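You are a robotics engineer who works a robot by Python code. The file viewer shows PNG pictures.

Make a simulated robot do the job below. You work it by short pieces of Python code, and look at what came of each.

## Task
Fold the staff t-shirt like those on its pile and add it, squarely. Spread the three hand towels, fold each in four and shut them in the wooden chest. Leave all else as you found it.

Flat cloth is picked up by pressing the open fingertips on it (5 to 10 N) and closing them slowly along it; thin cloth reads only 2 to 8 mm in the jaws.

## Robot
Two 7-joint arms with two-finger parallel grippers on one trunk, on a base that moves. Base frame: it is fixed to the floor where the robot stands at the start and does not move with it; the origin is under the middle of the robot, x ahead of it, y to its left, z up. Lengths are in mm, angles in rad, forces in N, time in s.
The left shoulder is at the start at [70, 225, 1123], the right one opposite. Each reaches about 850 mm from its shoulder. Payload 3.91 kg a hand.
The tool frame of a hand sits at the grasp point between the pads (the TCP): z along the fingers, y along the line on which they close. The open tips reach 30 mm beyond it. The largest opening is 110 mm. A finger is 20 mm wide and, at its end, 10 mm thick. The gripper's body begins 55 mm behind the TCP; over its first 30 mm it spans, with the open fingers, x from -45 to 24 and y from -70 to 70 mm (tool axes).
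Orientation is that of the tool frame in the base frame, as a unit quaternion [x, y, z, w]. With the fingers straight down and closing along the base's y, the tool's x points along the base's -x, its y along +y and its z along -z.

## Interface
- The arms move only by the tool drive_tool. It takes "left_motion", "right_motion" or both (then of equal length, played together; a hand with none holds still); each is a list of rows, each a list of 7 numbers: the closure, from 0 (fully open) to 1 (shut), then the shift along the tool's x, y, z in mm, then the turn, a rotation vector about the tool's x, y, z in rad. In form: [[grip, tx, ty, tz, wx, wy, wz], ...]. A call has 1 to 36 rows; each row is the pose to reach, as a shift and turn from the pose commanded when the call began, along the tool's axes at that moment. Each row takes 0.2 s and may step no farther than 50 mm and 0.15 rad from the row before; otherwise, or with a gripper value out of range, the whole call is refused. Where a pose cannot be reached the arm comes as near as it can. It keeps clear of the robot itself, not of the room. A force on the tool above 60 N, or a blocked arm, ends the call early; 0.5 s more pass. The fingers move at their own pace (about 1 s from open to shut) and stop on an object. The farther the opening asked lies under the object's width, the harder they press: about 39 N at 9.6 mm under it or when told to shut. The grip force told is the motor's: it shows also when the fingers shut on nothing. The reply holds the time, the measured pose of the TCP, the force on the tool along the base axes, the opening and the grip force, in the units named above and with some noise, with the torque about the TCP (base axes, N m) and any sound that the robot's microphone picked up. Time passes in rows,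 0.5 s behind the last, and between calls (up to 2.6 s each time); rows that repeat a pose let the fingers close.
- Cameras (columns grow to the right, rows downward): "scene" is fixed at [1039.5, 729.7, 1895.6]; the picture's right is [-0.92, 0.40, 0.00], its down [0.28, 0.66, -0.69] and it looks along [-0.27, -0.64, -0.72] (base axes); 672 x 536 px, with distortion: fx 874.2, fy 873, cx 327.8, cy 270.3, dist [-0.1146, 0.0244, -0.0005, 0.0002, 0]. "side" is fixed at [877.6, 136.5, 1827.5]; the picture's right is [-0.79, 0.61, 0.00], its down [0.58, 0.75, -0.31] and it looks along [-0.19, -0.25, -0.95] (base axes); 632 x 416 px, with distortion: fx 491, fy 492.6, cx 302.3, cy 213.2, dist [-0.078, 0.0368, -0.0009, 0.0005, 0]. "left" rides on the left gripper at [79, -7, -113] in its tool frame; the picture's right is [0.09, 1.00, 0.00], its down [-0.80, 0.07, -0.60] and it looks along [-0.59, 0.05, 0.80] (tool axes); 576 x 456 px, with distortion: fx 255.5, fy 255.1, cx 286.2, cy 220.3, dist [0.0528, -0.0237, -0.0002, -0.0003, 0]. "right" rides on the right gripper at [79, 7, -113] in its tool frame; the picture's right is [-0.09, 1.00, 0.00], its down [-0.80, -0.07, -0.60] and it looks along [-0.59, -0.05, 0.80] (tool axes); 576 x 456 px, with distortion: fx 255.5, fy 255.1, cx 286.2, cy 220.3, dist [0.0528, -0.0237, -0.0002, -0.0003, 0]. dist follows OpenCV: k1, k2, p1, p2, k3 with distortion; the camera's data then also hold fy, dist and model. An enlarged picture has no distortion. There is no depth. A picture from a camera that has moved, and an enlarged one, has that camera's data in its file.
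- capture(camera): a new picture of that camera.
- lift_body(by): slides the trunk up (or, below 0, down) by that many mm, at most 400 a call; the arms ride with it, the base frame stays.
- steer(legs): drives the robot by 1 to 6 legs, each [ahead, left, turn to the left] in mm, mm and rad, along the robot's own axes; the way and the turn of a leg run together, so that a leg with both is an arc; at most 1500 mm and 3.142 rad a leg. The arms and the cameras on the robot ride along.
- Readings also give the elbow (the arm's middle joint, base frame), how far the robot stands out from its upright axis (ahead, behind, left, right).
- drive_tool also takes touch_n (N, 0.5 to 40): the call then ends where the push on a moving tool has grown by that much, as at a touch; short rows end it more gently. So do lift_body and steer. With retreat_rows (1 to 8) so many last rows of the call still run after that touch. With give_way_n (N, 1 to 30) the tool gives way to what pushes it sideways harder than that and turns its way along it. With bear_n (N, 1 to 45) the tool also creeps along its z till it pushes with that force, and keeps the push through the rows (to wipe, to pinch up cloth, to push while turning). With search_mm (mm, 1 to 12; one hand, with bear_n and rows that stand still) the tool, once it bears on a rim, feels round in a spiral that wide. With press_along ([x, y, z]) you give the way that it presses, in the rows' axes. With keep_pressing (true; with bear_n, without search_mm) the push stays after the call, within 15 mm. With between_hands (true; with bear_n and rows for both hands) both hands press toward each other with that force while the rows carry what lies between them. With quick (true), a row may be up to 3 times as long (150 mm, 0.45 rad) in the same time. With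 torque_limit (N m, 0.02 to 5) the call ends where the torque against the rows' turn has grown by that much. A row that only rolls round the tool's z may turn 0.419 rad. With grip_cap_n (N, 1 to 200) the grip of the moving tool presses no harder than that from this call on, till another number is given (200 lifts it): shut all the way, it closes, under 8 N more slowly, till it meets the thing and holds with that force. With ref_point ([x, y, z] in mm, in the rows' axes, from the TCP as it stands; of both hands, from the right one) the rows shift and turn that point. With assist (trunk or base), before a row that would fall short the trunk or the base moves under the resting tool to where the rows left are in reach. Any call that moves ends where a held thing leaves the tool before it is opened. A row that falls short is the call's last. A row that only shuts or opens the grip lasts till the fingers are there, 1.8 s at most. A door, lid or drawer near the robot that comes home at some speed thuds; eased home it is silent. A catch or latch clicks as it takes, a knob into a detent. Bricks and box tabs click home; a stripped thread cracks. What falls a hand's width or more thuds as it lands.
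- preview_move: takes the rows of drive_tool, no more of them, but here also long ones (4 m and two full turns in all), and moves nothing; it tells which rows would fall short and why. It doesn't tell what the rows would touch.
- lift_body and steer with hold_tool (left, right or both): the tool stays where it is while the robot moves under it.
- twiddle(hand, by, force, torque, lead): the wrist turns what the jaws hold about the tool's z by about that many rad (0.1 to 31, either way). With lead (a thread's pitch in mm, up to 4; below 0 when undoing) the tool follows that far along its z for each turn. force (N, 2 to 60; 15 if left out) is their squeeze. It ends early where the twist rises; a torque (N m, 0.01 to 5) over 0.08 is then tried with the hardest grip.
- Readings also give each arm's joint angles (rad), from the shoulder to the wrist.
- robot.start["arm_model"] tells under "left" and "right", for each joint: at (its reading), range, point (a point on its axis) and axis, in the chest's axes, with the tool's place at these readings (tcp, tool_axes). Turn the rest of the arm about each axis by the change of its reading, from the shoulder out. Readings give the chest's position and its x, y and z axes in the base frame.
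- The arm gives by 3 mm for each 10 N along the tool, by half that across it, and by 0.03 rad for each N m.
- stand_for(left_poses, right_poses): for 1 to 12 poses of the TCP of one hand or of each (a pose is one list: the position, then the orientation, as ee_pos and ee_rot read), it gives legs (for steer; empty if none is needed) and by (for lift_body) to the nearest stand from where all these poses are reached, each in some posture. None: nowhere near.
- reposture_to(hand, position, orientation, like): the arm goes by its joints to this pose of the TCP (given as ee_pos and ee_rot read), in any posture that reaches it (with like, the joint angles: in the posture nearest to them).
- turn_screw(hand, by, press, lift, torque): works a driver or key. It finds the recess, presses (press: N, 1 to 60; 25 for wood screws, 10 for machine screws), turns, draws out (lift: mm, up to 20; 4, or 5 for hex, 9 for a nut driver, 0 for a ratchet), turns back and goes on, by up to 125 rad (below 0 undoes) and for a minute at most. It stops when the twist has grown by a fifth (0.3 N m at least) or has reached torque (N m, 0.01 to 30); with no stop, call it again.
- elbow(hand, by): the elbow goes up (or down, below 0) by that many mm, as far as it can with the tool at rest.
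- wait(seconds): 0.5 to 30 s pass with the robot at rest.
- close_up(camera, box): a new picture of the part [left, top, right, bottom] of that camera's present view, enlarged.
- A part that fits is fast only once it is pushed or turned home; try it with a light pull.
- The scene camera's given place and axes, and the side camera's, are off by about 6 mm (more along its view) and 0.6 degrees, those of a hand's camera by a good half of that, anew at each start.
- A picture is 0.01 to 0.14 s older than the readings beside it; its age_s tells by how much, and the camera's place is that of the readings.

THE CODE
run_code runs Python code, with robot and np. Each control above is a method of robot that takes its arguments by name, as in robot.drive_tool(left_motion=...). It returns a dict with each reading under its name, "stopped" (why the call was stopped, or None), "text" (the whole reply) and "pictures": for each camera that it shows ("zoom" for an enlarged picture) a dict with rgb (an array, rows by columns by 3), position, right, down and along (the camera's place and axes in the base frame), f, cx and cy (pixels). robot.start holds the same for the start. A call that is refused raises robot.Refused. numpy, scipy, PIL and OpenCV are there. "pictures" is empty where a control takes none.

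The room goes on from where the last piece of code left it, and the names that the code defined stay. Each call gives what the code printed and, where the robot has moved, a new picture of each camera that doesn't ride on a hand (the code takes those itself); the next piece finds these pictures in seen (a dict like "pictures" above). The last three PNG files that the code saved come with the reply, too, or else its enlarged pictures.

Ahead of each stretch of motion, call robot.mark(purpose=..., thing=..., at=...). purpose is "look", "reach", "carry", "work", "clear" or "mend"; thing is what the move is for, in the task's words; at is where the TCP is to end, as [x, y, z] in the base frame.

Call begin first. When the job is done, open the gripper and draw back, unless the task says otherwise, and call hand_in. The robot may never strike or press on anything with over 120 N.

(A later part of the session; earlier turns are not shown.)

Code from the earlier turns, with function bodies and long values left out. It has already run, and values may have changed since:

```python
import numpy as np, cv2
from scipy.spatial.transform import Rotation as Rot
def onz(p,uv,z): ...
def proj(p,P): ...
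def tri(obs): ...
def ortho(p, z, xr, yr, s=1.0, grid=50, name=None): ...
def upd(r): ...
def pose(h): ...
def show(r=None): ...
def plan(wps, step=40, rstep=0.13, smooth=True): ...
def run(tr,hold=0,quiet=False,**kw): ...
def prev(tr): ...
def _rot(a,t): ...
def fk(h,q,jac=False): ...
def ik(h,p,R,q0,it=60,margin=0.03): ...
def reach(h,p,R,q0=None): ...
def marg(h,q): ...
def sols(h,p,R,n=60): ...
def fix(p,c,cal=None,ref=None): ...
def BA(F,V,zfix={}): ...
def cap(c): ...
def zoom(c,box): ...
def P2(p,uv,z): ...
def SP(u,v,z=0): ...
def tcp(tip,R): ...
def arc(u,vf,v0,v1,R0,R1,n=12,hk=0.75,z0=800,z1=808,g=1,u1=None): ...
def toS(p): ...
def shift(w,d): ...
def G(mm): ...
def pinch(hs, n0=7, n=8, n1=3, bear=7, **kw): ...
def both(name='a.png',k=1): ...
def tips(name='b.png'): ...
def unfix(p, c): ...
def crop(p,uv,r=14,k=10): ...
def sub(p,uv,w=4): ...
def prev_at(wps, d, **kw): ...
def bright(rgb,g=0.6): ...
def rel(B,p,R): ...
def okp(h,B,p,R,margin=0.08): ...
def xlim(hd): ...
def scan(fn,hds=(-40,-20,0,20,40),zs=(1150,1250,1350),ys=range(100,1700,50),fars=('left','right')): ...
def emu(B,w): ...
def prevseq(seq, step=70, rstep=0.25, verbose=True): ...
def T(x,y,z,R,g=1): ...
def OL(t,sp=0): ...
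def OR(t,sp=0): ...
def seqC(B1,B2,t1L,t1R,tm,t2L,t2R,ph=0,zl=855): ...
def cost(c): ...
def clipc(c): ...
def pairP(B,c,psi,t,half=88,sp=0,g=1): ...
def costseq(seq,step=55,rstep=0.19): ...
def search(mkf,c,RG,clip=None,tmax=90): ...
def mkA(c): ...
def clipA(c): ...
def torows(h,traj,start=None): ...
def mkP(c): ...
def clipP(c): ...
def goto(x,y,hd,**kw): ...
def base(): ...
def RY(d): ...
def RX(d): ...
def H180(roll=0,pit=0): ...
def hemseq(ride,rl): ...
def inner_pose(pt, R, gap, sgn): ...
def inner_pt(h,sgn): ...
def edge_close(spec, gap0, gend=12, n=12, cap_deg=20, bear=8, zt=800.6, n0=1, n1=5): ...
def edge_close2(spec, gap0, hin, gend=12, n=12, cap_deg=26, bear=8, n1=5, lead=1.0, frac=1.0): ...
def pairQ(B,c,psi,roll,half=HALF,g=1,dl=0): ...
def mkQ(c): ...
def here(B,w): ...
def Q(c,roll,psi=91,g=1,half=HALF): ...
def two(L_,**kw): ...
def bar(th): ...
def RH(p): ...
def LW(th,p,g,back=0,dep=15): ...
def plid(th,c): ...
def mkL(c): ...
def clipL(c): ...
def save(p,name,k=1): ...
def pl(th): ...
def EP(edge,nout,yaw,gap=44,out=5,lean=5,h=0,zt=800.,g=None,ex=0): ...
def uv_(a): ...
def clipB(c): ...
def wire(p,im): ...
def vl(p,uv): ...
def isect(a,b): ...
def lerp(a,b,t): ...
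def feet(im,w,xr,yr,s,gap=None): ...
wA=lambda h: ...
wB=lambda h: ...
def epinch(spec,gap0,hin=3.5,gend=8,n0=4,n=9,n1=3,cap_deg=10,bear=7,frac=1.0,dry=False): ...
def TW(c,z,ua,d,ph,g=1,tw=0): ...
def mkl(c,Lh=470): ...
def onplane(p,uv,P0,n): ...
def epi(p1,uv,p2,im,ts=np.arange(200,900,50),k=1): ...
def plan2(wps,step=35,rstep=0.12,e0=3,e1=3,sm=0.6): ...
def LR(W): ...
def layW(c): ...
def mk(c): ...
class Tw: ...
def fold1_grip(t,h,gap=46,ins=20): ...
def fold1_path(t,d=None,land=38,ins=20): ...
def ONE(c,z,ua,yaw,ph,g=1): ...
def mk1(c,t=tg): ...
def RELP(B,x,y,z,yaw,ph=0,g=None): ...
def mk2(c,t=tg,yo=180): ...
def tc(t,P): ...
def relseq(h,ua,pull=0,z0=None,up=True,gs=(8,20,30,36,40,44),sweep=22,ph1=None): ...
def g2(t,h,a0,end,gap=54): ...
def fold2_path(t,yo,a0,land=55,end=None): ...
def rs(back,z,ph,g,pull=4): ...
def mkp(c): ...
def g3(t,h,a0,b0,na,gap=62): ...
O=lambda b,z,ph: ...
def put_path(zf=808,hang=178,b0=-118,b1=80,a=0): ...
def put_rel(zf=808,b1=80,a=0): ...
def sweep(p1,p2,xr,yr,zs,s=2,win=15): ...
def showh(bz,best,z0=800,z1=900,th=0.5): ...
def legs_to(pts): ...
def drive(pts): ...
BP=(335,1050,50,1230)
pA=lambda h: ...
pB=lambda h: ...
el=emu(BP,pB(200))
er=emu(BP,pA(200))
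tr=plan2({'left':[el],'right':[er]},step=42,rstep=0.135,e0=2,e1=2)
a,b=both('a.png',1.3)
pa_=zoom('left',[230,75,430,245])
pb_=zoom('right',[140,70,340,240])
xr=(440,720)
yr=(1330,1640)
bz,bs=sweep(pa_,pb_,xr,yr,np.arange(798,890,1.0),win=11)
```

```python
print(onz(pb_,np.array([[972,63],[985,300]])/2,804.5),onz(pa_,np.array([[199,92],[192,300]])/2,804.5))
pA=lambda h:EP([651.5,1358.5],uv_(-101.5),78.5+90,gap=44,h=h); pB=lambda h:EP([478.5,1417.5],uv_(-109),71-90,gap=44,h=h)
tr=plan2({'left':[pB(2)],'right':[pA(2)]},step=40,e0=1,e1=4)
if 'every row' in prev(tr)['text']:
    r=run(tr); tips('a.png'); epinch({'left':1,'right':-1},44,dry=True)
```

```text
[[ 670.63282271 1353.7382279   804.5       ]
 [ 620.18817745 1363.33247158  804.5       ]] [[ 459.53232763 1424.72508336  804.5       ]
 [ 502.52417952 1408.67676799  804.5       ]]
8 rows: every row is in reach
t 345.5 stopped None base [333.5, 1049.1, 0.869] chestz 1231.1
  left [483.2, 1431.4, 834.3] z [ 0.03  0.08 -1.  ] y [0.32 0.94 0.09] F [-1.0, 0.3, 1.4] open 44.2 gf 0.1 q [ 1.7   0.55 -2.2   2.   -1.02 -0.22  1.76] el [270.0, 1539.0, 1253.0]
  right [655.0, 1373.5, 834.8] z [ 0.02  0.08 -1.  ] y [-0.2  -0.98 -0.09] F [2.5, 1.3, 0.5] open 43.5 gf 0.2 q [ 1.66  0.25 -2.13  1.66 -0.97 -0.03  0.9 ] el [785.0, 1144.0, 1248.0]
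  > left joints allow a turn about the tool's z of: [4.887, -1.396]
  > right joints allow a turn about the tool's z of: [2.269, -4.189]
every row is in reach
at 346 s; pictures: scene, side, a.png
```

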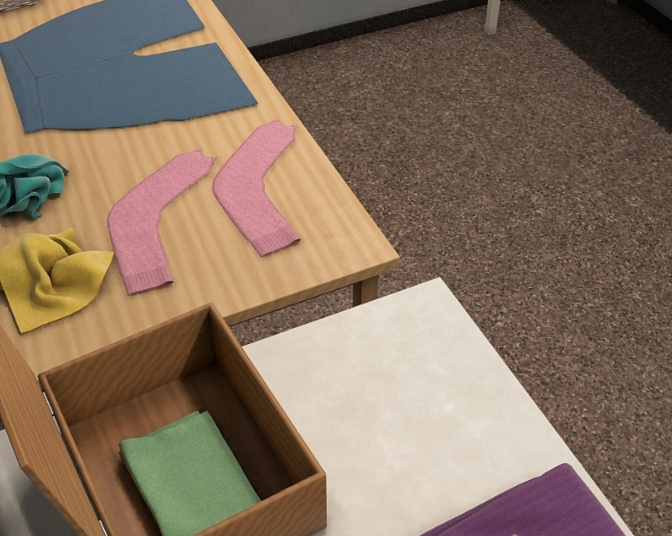

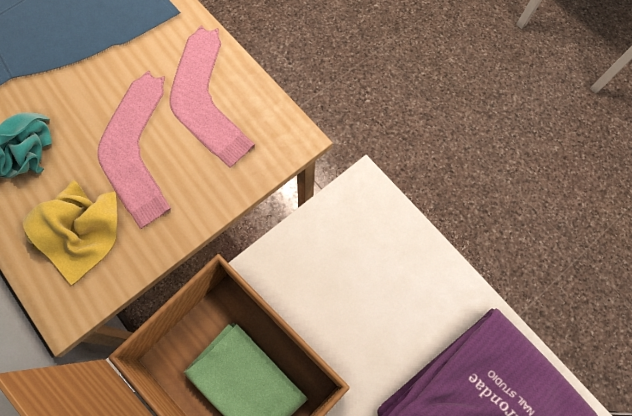

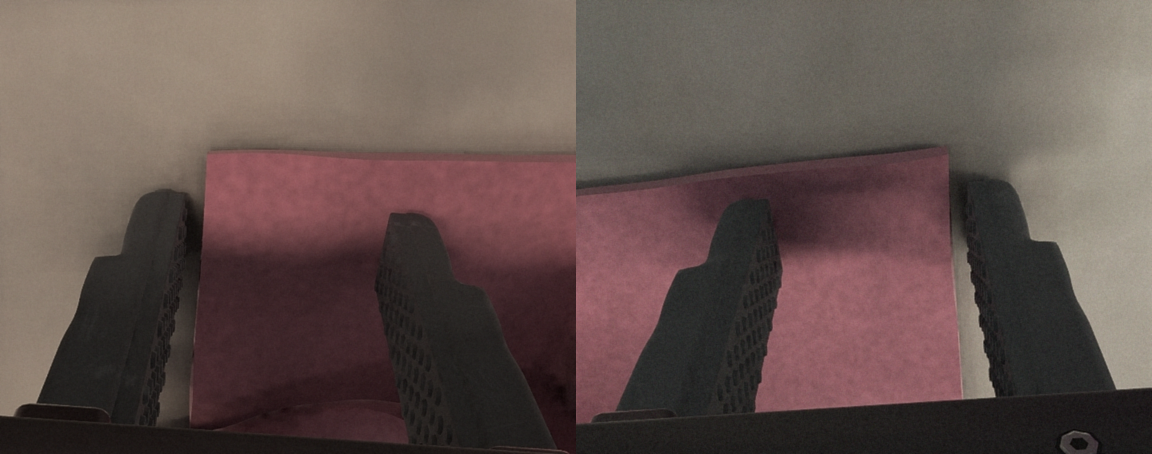

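```python
robot.mark(purpose='work',thing='pink hand towel',at=[657,1388,830])
r=epinch({'left':1,'right':-1},44,n0=3,n=8,n1=4); tips('b.png')
if min(r['left_opening'],r['right_opening'])>2.5:
    pL,RL=pose('left'); pR,RR=pose('right')
    W=[((pL+[-1,6,20],RL,1),(pR+[4,6,20],RR,1)),TW([588,1450],900,72,212,16),TW([602,1490],1060,71,230,35),TW([604,1496],1260,71,232,62)]
    tr=plan2(LR(W),step=[18,32,42,42],e0=2,e1=3)
    if 'every row' in prev(tr)['text']:
        robot.mark(purpose='carry',thing='pink hand towel',at=[800,680,845])
        r=run(tr); a,b=both('a.png',1.3)
```

```text
t 349.1 stopped None base [333.5, 1049.1, 0.869] chestz 1231.2
  left [488.7, 1444.7, 832.2] z [ 0.06  0.16 -0.99] y [0.32 0.93 0.17] F [-1.8, -1.5, 6.5] open 4.4 gf 39.5 q [ 1.69  0.52 -2.21  1.99 -1.03 -0.3   1.77] el [276.0, 1538.0, 1251.0]
  right [658.0, 1388.7, 832.0] z [ 0.03  0.18 -0.98] y [-0.2  -0.96 -0.18] F [2.1, -2.8, 7.4] open 5.4 gf 24.5 q [ 1.65  0.26 -2.13  1.66 -0.9  -0.12  0.88] el [788.0, 1141.0, 1243.0]
  > left joints allow a turn about the tool's z of: [4.887, -1.396]
  > right joints allow a turn about the tool's z of: [2.443, -4.189]
15 rows: every row is in reach
t 352.6 stopped None base [333.5, 1049.1, 0.869] chestz 1230.3
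  left [486.1, 1509.0, 1272.2] z [ 0.29  0.83 -0.47] y [0.15 0.44 0.88] F [0.0, -1.5, -0.7] open 4.1 gf 39.2 q [ 2.93  0.49 -2.1   2.35 -1.43  0.    1.96] el [155.0, 1378.0, 1495.0]
  right [704.7, 1435.2, 1270.6] z [ 0.29  0.83 -0.47] y [-0.15 -0.44 -0.88] F [3.6, 0.5, -4.8] open 4.8 gf 38.9 q [ 2.33  0.67 -1.73  2.08 -1.05 -0.3   1.1 ] el [800.0, 984.0, 1397.0]
  > left joints allow a turn about the tool's z of: [4.887, -1.047]
  > right joints allow a turn about the tool's z of: [1.92, -4.363]
at 353 s; pictures: scene, side, b.png, a.png
```

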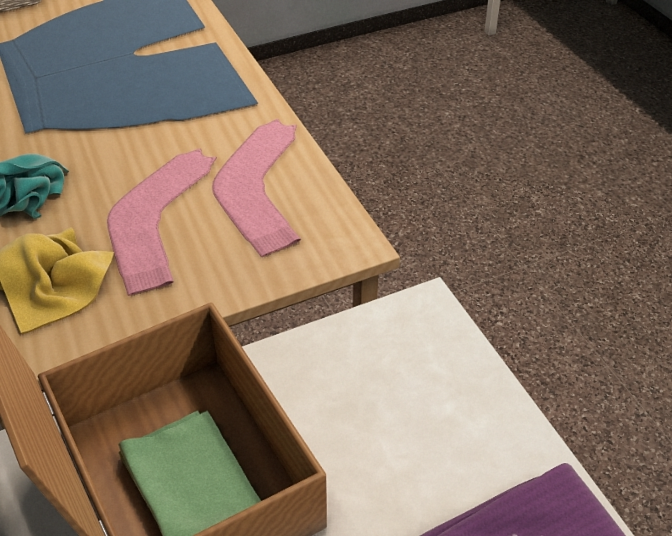

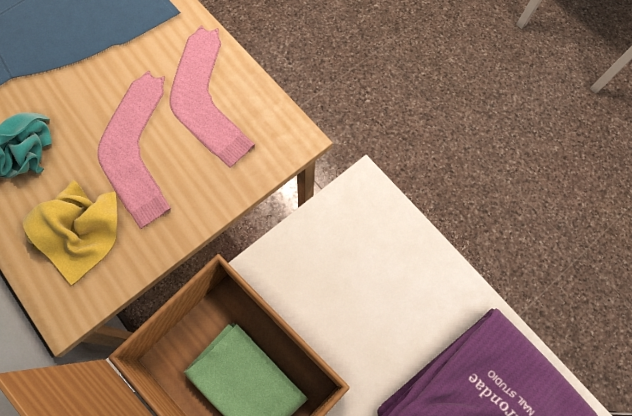

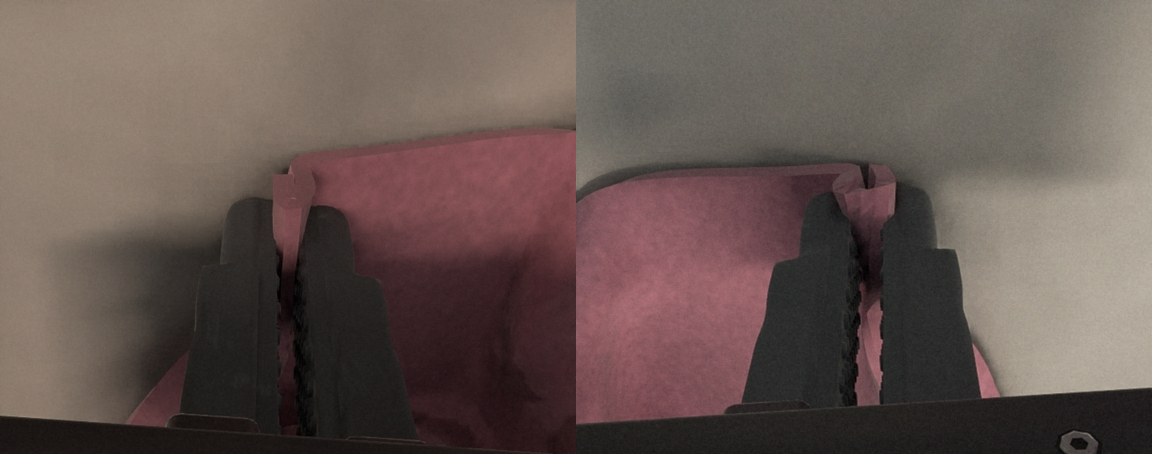

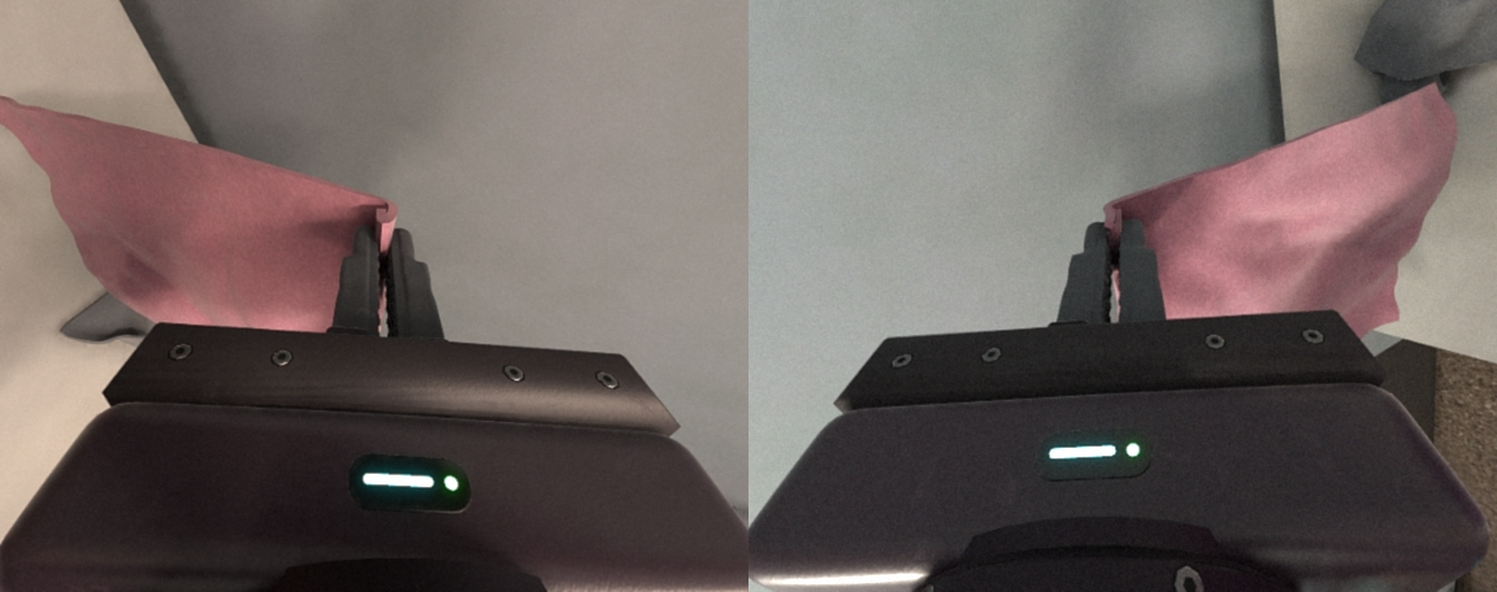

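```python
print(tri([(a,np.array([0,98])/1.3),(b,np.array([1398-749,320])/1.3)]))
print(tri([(a,np.array([85,265])/1.3),(b,np.array([1437-749,84])/1.3)]))
BL=(360,510,50,1230)
def layW(c,Lh=395,d=232):
    u=uv_(c['u']); E=np.array([c['ex'],c['ey']]); zt=800+Lh+28; tr_=c['tr']; dz=zt-838; dx=tr_-55
    return [TW(E+u*tr_,zt,c['u'],d,c['p0'])]+[TW(E+u*(tr_-dx*s-8*np.sin(np.pi*s)),zt-dz*s,c['u'],d,lerp(c['p0'],c['p1'],s*0.95)) for s in(0.33,0.67,1)]+[TW(E,818,c['u'],d,c['p1'])]
cL=dict(u=71,ex=700,ey=715,tr=465,p0=70,p1=22)
print(costseq([(BL,)+w for w in layW(cL)]))
```

```text
(array([ 489.1, 1543.9,  881.2]), [6.2, 6.2])
(array([ 738.8, 1534. ,  776.9]), [26.4, 26.4])
0
at 355 s; pictures: scene, side
```

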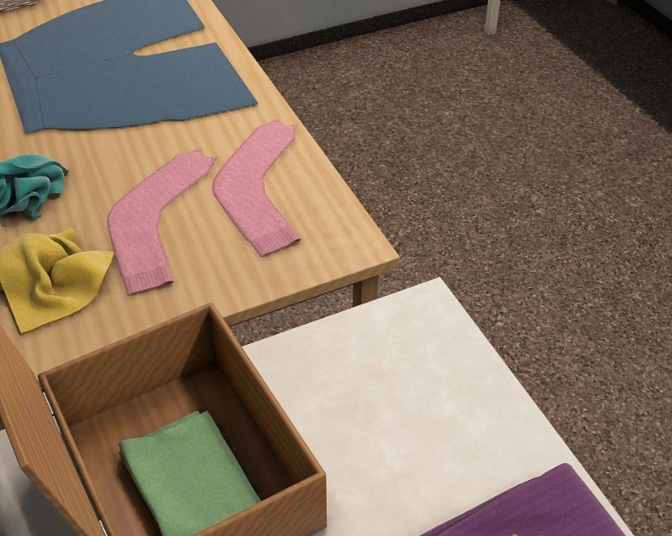

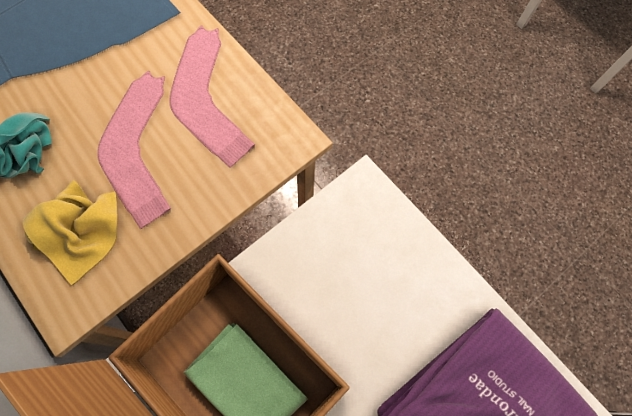

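```python
drive([BL[:3]])
W=layW(cL,Lh=385)
tr=plan2(LR(W[:1]),step=40,e0=4,e1=5)
if 'every row' in prev(tr)['text'] and costseq([(base(),)+w for w in W])==0:
    r=run(tr); a,b=both('a.png',1.3); gr2=zoom('left',[0,0,170,170]); save(bright(gr2['rgb'],0.7),'b.png',1.6)
```

```text
clearance 54
t 360.0 stopped None base [361.0, 510.3, 0.876] chestz 1230.3
  left [511.4, 973.2, 1272.0] z [ 0.29  0.83 -0.47] y [0.15 0.44 0.88] F [-1.2, 0.6, 0.7] open 4.1 gf 38.6 q [ 2.93  0.49 -2.1   2.35 -1.43  0.    1.96] el [181.0, 842.0, 1495.0]
  right [731.1, 900.5, 1270.8] z [ 0.29  0.83 -0.47] y [-0.15 -0.45 -0.88] F [2.5, 1.3, -3.3] open 4.8 gf 39.3 q [ 2.32  0.67 -1.72  2.08 -1.05 -0.29  1.09] el [828.0, 451.0, 1397.0]
12 rows: every row is in reach
t 363.6 stopped None base [361.0, 510.2, 0.876] chestz 1230.5
  left [732.7, 1166.0, 1223.3] z [ 0.3   0.89 -0.34] y [0.11 0.32 0.94] F [-3.2, -1.4, -1.4] open 4.1 gf 39.1 q [ 2.19  0.17 -2.18  1.29 -1.1  -0.51  1.43] el [368.0, 923.0, 1394.0]
  right [950.9, 1090.5, 1223.0] z [ 0.31  0.89 -0.34] y [-0.11 -0.32 -0.94] F [2.3, -1.6, -3.8] open 4.8 gf 39.4 q [ 1.92  0.39 -1.93  1.06 -0.38 -0.09  0.44] el [827.0, 567.0, 1321.0]
  > left joints allow a turn about the tool's z of: [4.538, -5.061]
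  > right joints allow a turn about the tool's z of: [4.887, -3.84]
at 364 s; pictures: scene, side, a.png, b.png
```

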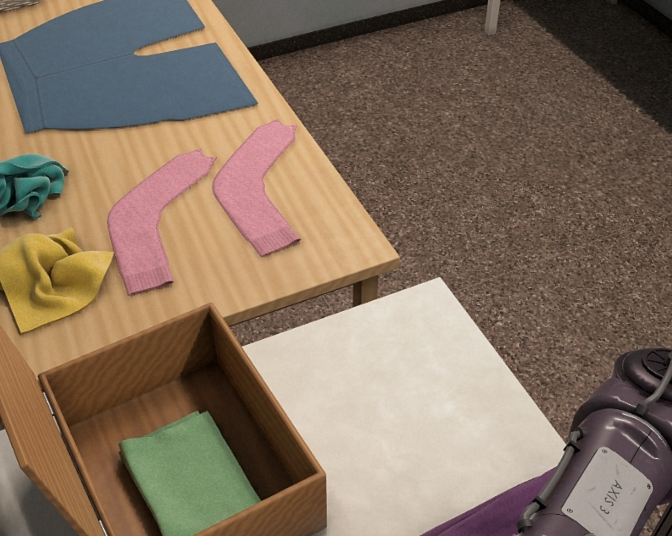

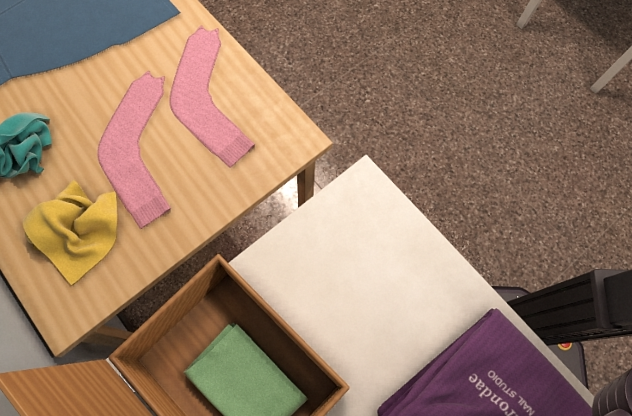

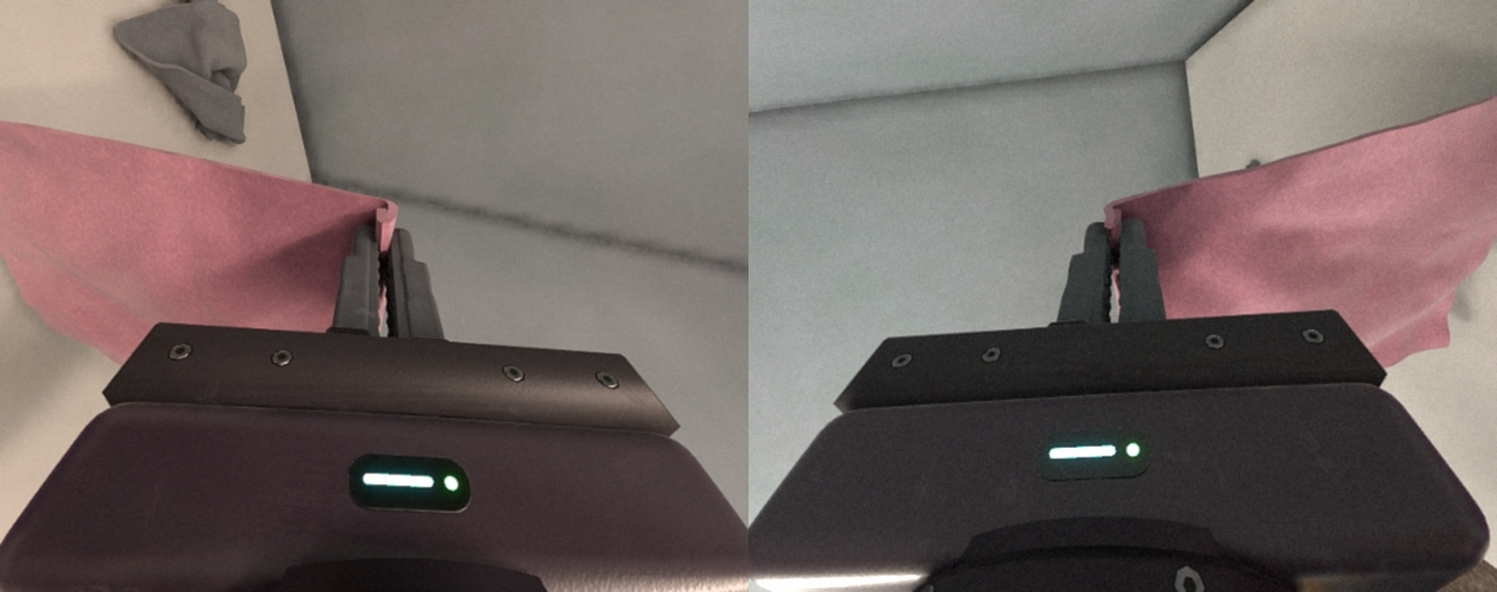

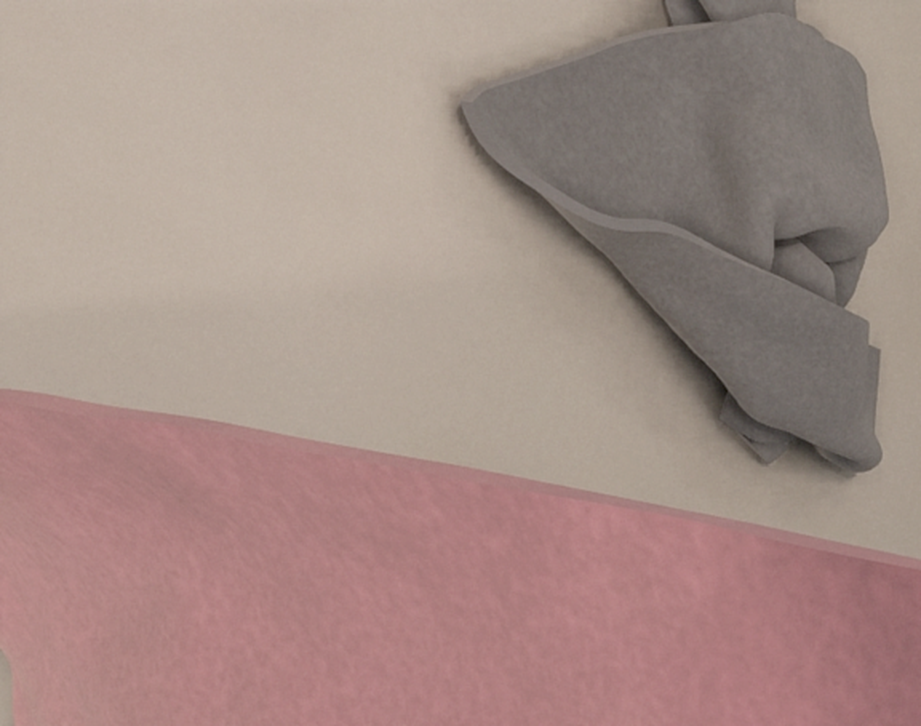

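```python
gr3=zoom('left',[75,0,205,120])
robot.mark(purpose='work',thing='pink hand towel',at=[800,670,845])
tr=plan2(LR(W[1:]),step=[36,36,32,18],e0=2,e1=2)
if 'every row' in prev(tr)['text']:
    r=run(tr); a,b=both('a.png',1.3); save(bright(gr3['rgb'],0.7),'b.png',1.6)
```

```text
21 rows: every row is in reach
t 371.1 stopped None base [361.0, 510.2, 0.876] chestz 1229.8
  left [585.1, 741.8, 846.6] z [ 0.12  0.35 -0.93] y [0.31 0.88 0.37] F [-0.9, -1.1, 1.0] open 4.1 gf 38.9 q [ 1.74 -0.26 -2.15  1.94 -1.24 -0.28  2.54] el [488.0, 866.0, 1268.0]
  right [803.7, 666.9, 846.8] z [ 0.12  0.36 -0.93] y [-0.31 -0.87 -0.37] F [3.4, 2.1, -1.9] open 4.4 gf 39.1 q [ 1.59  1.25 -2.14  2.19 -0.72 -0.46  0.36] el [865.0, 327.0, 1221.0]
  > left joints allow a turn about the tool's z of: [0.873, -0.524]
  > right joints allow a turn about the tool's z of: [2.618, -3.316]
at 371 s; pictures: scene, side, a.png, b.png
```

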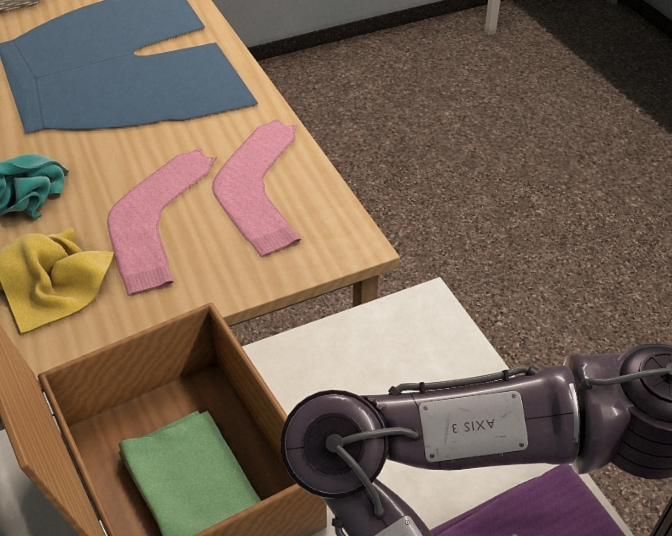

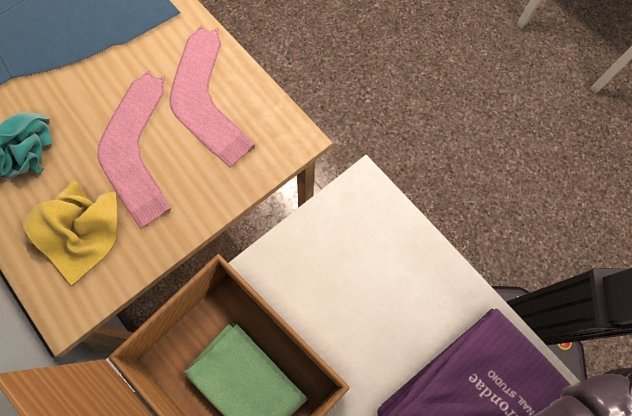

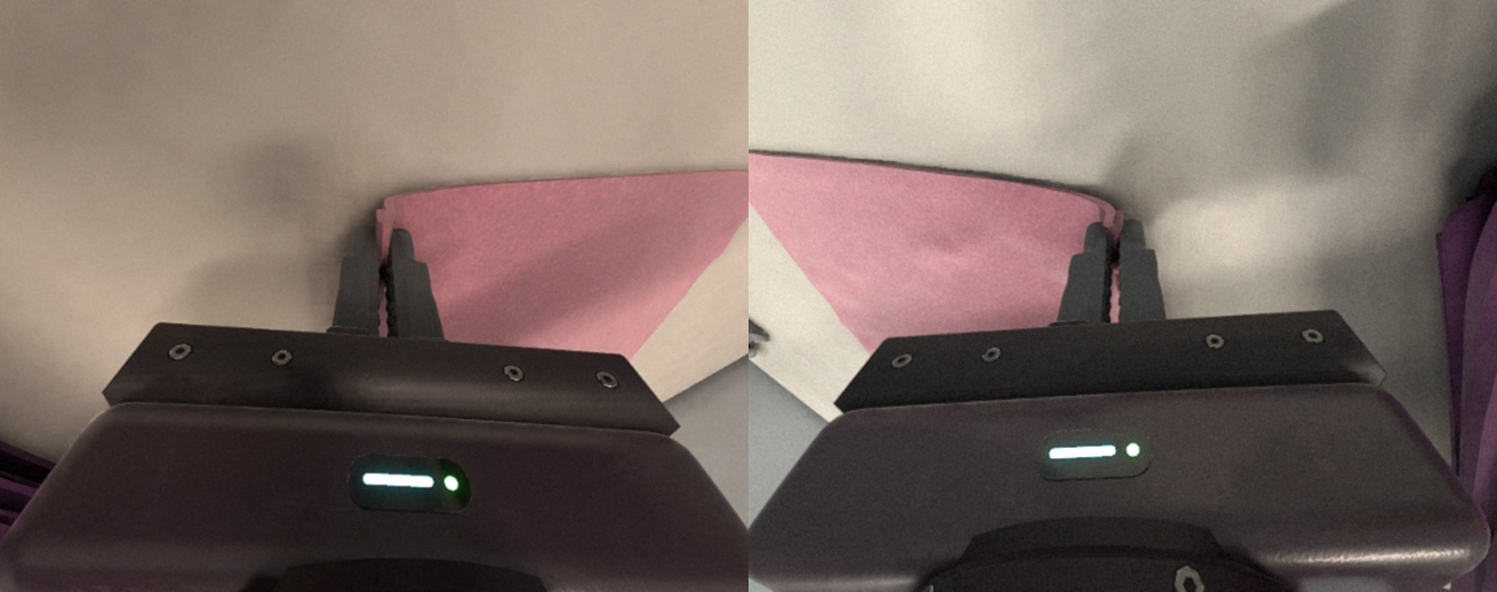

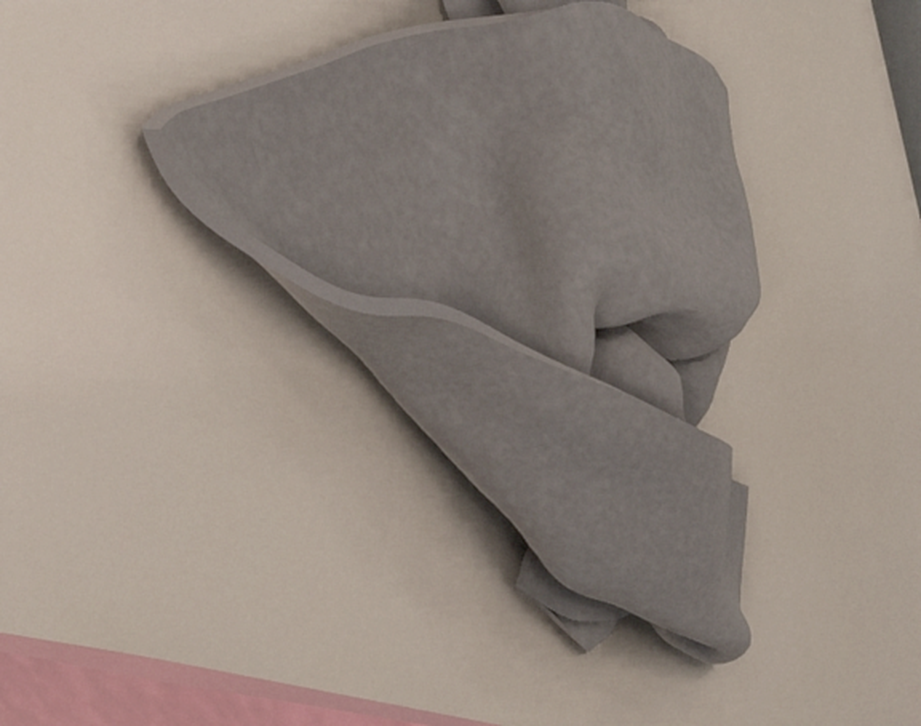

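```python
t0=Tw([700,715],71,0,0)
print(tc(t0,onz(a,np.array([[748,171],[600,177],[500,182],[430,191]])/1.3,804)),tc(t0,onz(b,np.array([[0,154],[150,163],[270,180],[330,194]])/1.3,804)))
print(tc(t0,onz(a,np.array([[748,215],[635,358]])/1.3,804)),tc(t0,onz(b,np.array([[0,200],[120,358]])/1.3,804)))
```

```text
[[-135.1  326.4]
 [-137.5  154.6]
 [-138.5   75.9]
 [-136.    31.8]] [[144.4 316.9]
 [142.9 150.1]
 [137.1  61.9]
 [131.6  25.8]]
[[-92.1 383.5]
 [104.8 385.4]] [[ 102.   374.9]
 [-122.2  392.6]]
at 371 s; pictures: none, as the robot has not moved
```

```python
def lay_rel(E,UA,d):
    u=uv_(UA); E=np.array(E,float)
    return [TW(E,814,UA,d,22,G(8)),TW(E-u*3,812,UA,d,22,G(20)),TW(E-u*12,818,UA,d,21,G(30)),TW(E-u*22,840,UA,d,18,G(36)),TW(E-u*22,880,UA,d,12,G(40)),TW(E-u*10,925,UA,d,6,G(44)),TW(E+u*10,965,UA,d,0,G(44))]
robot.mark(purpose='clear',thing='pink hand towel',at=[810,685,995])
tr=LR(lay_rel([700,715],71,239))
if 'every row' in prev(tr)['text']:
    r=run(tr); a,b=both('a.png',1.3)
    xr=(480,1020); yr=(580,1200)
    save(np.hstack([ortho(a,804,xr,yr,1.2,50),ortho(b,804,xr,yr,1.2,50)]),'b.png')
```

```text
7 rows: every row is in reach
t 373.6 stopped None base [361.0, 510.2, 0.876] chestz 1229.8
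  left [589.2, 765.3, 993.8] z [ 0.01  0.   -1.  ] y [0.32 0.95 0.  ] F [0.3, -0.5, 0.9] open 44.2 gf 0.0 q [ 2.03  0.19 -1.87  2.06 -1.18  0.29  2.23] el [378.0, 941.0, 1356.0]
  right [814.7, 687.5, 994.3] z [ 0. -0. -1.] y [-0.33 -0.95 -0.  ] F [2.5, 2.0, -1.2] open 43.9 gf 0.0 q [ 2.05  0.93 -2.05  2.05 -1.37  0.21  0.71] el [869.0, 407.0, 1312.0]
  > left joints allow a turn about the tool's z of: [5.585, -0.873]
  > right joints allow a turn about the tool's z of: [2.269, -3.665]
at 374 s; pictures: scene, side, a.png, b.png
```

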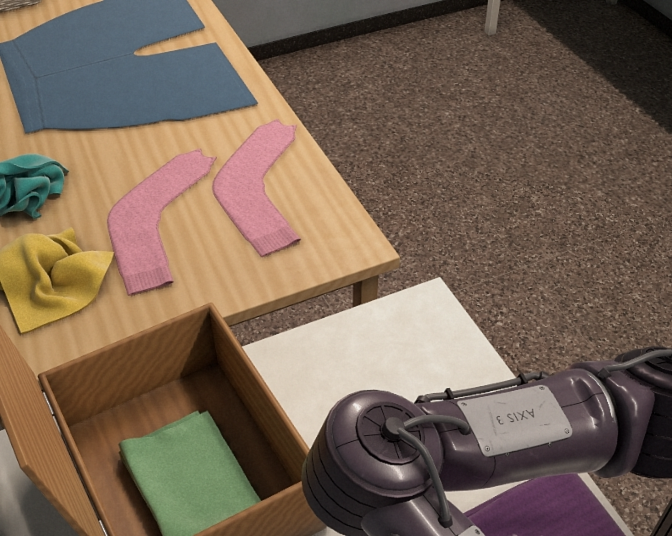

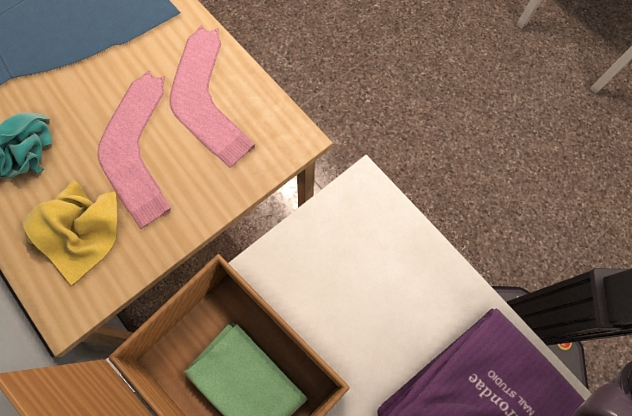

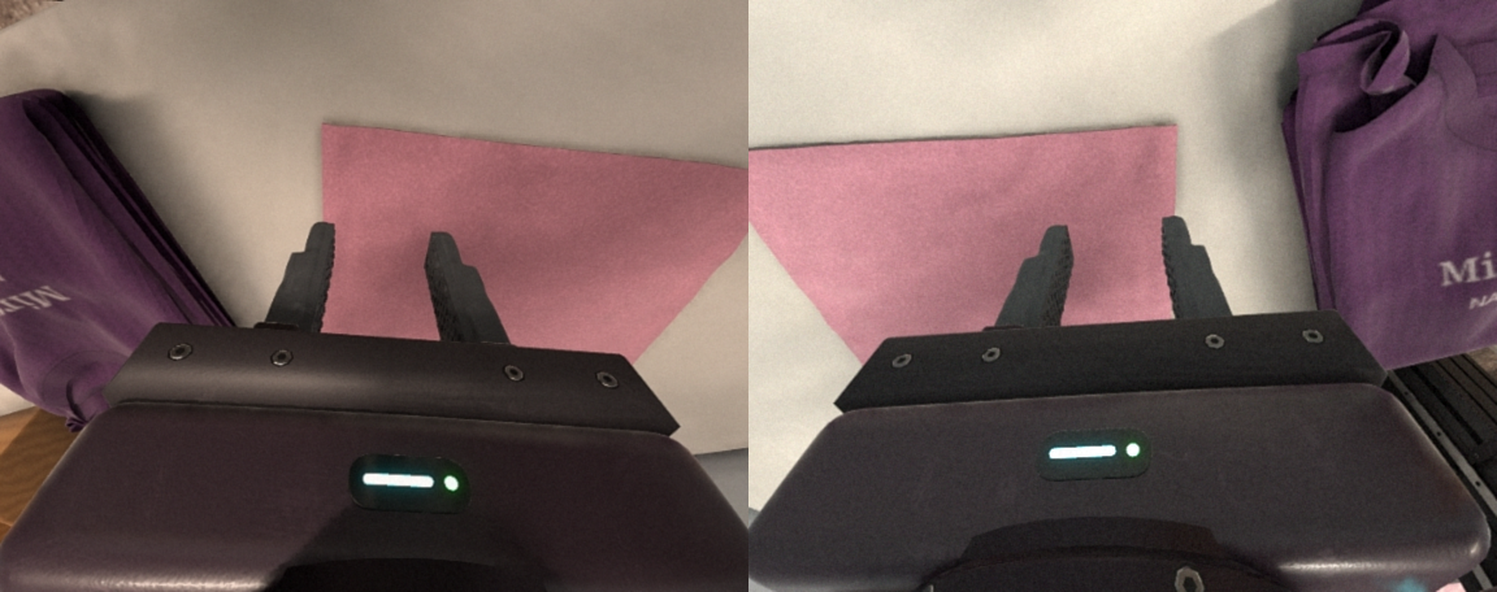

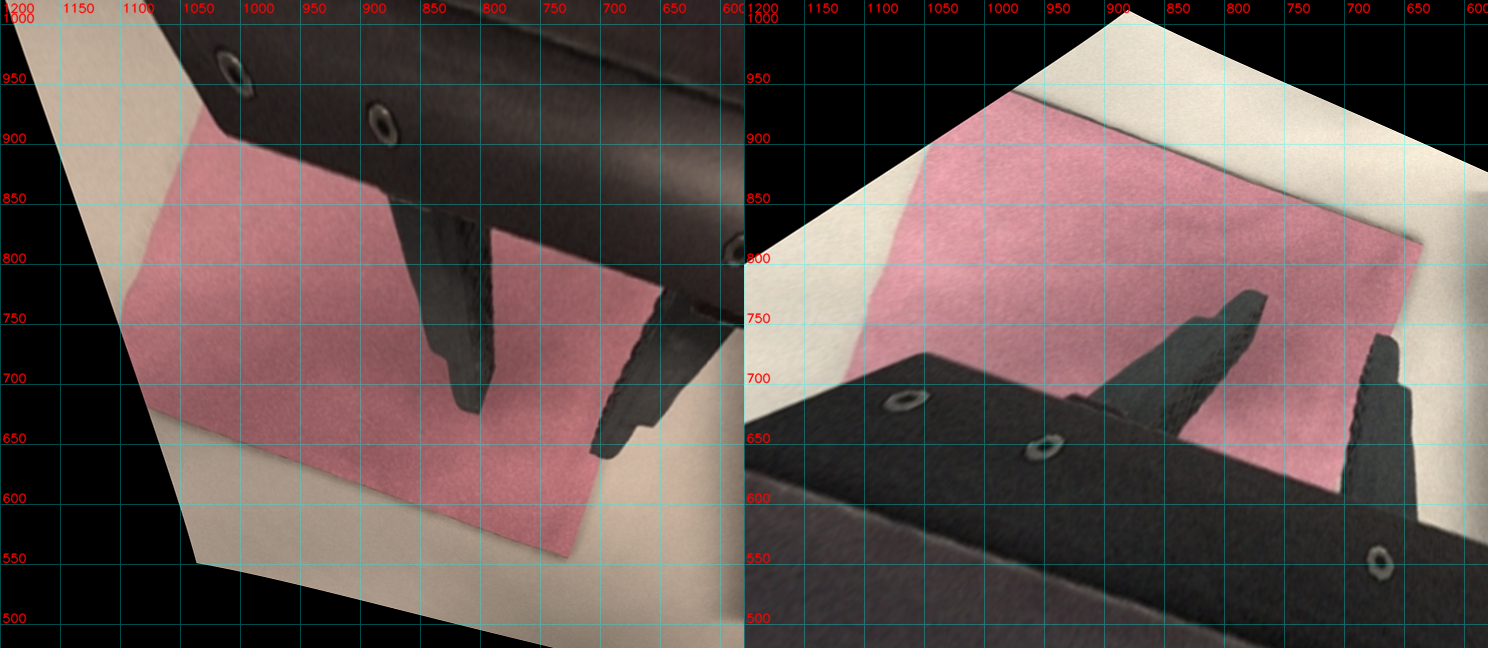

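```python
tp=Tw([757.5,877],70,418,278)
def mk1(c,t):
    B=(c['x'],c['y'],c['hd'],1230)
    return [(B,)+fold1_grip(t,120),(B,)+fold1_grip(t,-5),(B,)+TW(t.pt(t.W/2-20,0),792,t.fa,t.L-40,-14)]+[(B,)+w for w in fold1_path(t)]+[(B,)+TW(t.pt(-t.W/2+14,0),840,t.fa,t.L-40,20)]
def mk2(c,t,yo=180):
    B=(c['x'],c['y'],c['hd'],1230); a0=-t.W/4; PL=RELP(B,430,390,1010,-90)
    g=lambda h:EP(t.pt(a0,t.L/2),t.u,t.fa+yo,gap=50,lean=6,h=h)
    return [(B,PL,g(120)),(B,PL,g(-5)),(B,PL,ONE(t.pt(a0,t.L/2-35),795,t.ua,t.fa+yo,17))]+[(B,PL,w) for w in fold2_path(t,yo,a0)]
def mk2(c,t,yo=180):
    B=(c['x'],c['y'],c['hd'],1230); a0=-t.W/4; PL=RELP(B,430,390,1010,-90)
    g=lambda h:EP(t.pt(a0,t.L/2),t.u,t.fa+yo,gap=50,lean=6,h=h)
    return [(B,PL,g(120)),(B,PL,g(-5)),(B,PL,ONE(t.pt(a0,t.L/2-35),795,t.ua,t.fa+yo,-17))]+[(B,PL,w) for w in fold2_path(t,yo,a0)]
for x,y,hd in[(355,1162,-18),(375,1150,-18),(385,1170,-18),(375,1130,-15),(390,1150,-15),(380,1170,-21)]:
    c=dict(x=x,y=y,hd=hd); print(c,costseq(mk1(c,tp)),costseq(mk2(c,tp)),legs_to([(x,y,hd)])[1])
```

```text
{'x': 355, 'y': 1162, 'hd': -18} 14.219999999999999 0 49.919422156696726
{'x': 375, 'y': 1150, 'hd': -18} 0 0 49.919422156696726
{'x': 385, 'y': 1170, 'hd': -18} 0 0 49.919422156696726
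{'x': 375, 'y': 1130, 'hd': -15} 0 0 49.919422156696726
{'x': 390, 'y': 1150, 'hd': -15} 0 0 49.919422156696726
{'x': 380, 'y': 1170, 'hd': -21} 0 0 49.919422156696726
at 374 s; pictures: scene, side
```

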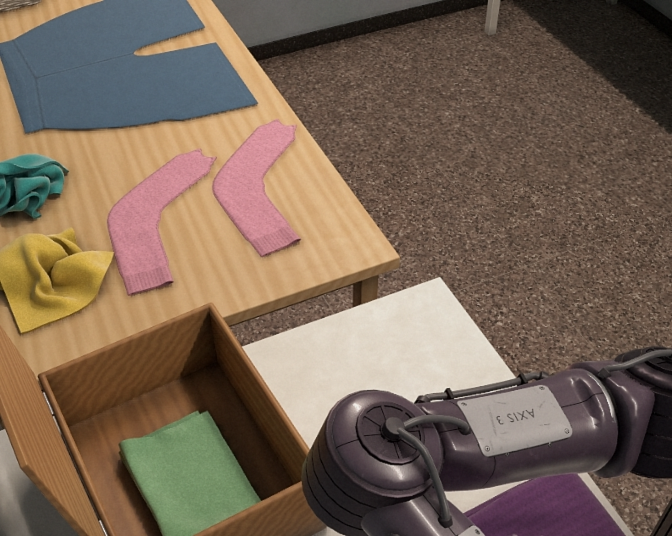

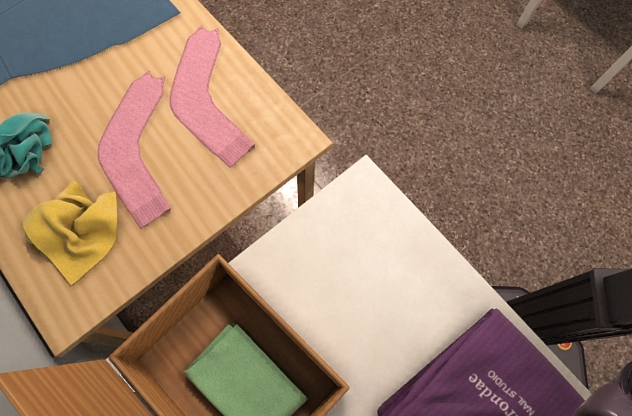

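```python
robot.mark(purpose='reach',thing='pink hand towel',at=[float(v) for v in fold1_grip(tp,0)[1][0]])
BF=(382,1152,-17,1230)
drive([BF[:3]])
tr=plan2(LR([fold1_grip(tp,120,gap=44)]),step=45,e0=2,e1=2)
if 'every row' in prev(tr)['text']:
    r=run(tr); a,b=both('a.png',1.3)
```

```text
clearance 50
t 377.5 stopped None base [382.0, 1144.6, -0.305] chestz 1229.8
  left [703.6, 1034.4, 994.5] z [ 0.01 -0.   -1.  ] y [1.   0.06 0.01] F [-0.3, -0.2, 1.2] open 44.2 gf 0.1 q [ 2.03  0.19 -1.87  2.06 -1.18  0.29  2.23] el [786.0, 1298.0, 1356.0]
  right [718.8, 796.4, 994.3] z [ 0.  0. -1.] y [-1.   -0.06 -0.  ] F [2.0, -2.1, -1.6] open 43.9 gf 0.0 q [ 2.05  0.93 -2.05  2.05 -1.37  0.21  0.7 ] el [481.0, 640.0, 1311.0]
  > cut short: leg 1
8 rows: every row is in reach
t 380.1 stopped None base [382.1, 1144.8, -0.305] chestz 1229.8
  left [938.9, 1011.7, 953.3] z [-0.09  0.03 -1.  ] y [ 0.94 -0.34 -0.09] F [0.1, 0.3, 0.9] open 44.2 gf 0.0 q [ 1.89 -0.01 -2.26  1.1  -1.11  0.67  1.08] el [787.0, 1238.0, 1311.0]
  right [810.1, 657.2, 952.4] z [-0.08  0.03 -1.  ] y [-0.94  0.34  0.09] F [1.2, -1.6, -0.8] open 43.9 gf 0.1 q [ 1.9   0.71 -2.22  1.27 -1.31  0.4   0.56] el [547.0, 669.0, 1296.0]
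  > left joints allow a turn about the tool's z of: [4.363, -2.094]
  > right joints allow a turn about the tool's z of: [2.443, -3.665]
at 380 s; pictures: scene, side, a.png
```

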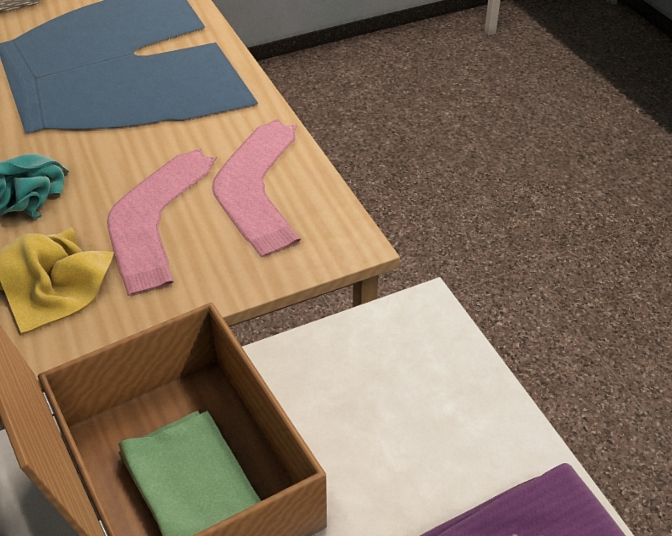

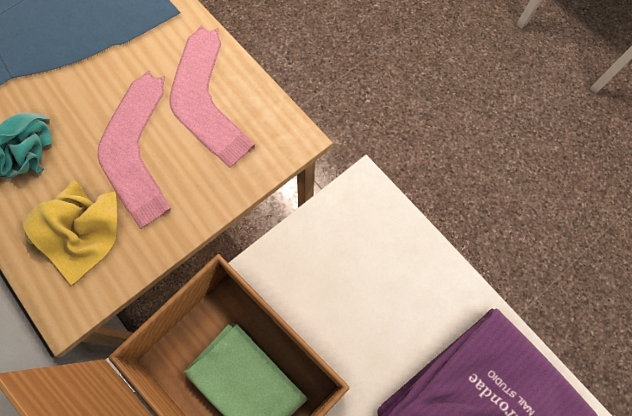

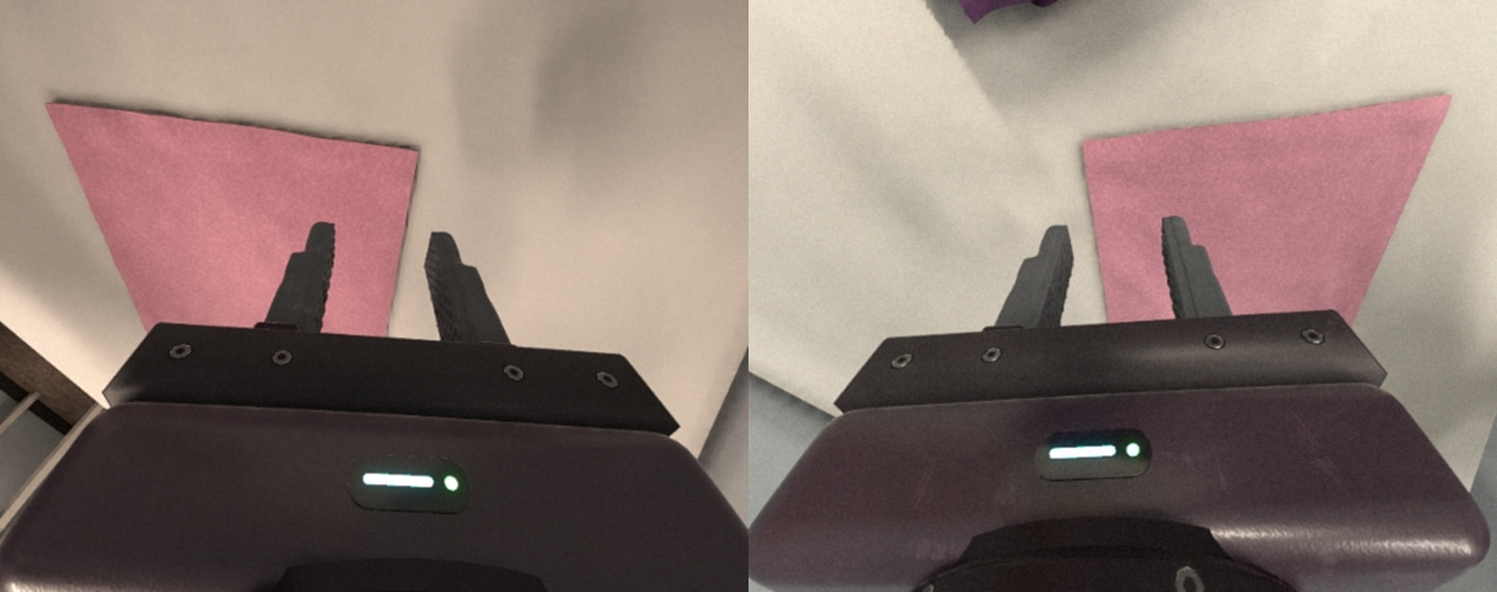

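```python
def fit4(NL,FL,FR,NR):
    NL,FL,FR,NR=[np.array(q[:2]) for q in(NL,FL,FR,NR)]
    u=(NL-NR)+(FL-FR); f=(FL-NL)+(FR-NR); ua=np.degrees(np.arctan2(u[1],u[0]))
    t=Tw((NL+FL+FR+NR)/4,ua,np.linalg.norm(u)/2,np.linalg.norm(f)/2); print(t.c,t.ua,t.L,t.W,tc(t,np.array([NL,FL,FR,NR]))); return t
A_=onz(a,np.array([[46,103],[417,151]])/1.3,804.3); B_=onz(b,np.array([[1084-749,142],[1450-749,96]])/1.3,804.3)
tp=fit4(A_[0],A_[1],B_[0],B_[1])
tr=plan2(LR([fold1_grip(tp,2,gap=44)]),step=35,e0=1,e1=3)
if 'every row' in prev(tr)['text']:
    r=run(tr,quiet=True); tips('b.png')
    epinch({'left':-1,'right':1},44,dry=True)
```

```text
[755.9063507  874.78777209] 70.05598165236077 415.58278884522247 275.3985244282805 [[-139.5  208. ]
 [ 139.5  207.6]
 [ 135.9 -207.4]
 [-135.9 -208.2]]
6 rows: every row is in reach
every row is in reach
at 382 s; pictures: scene, side, b.png
```

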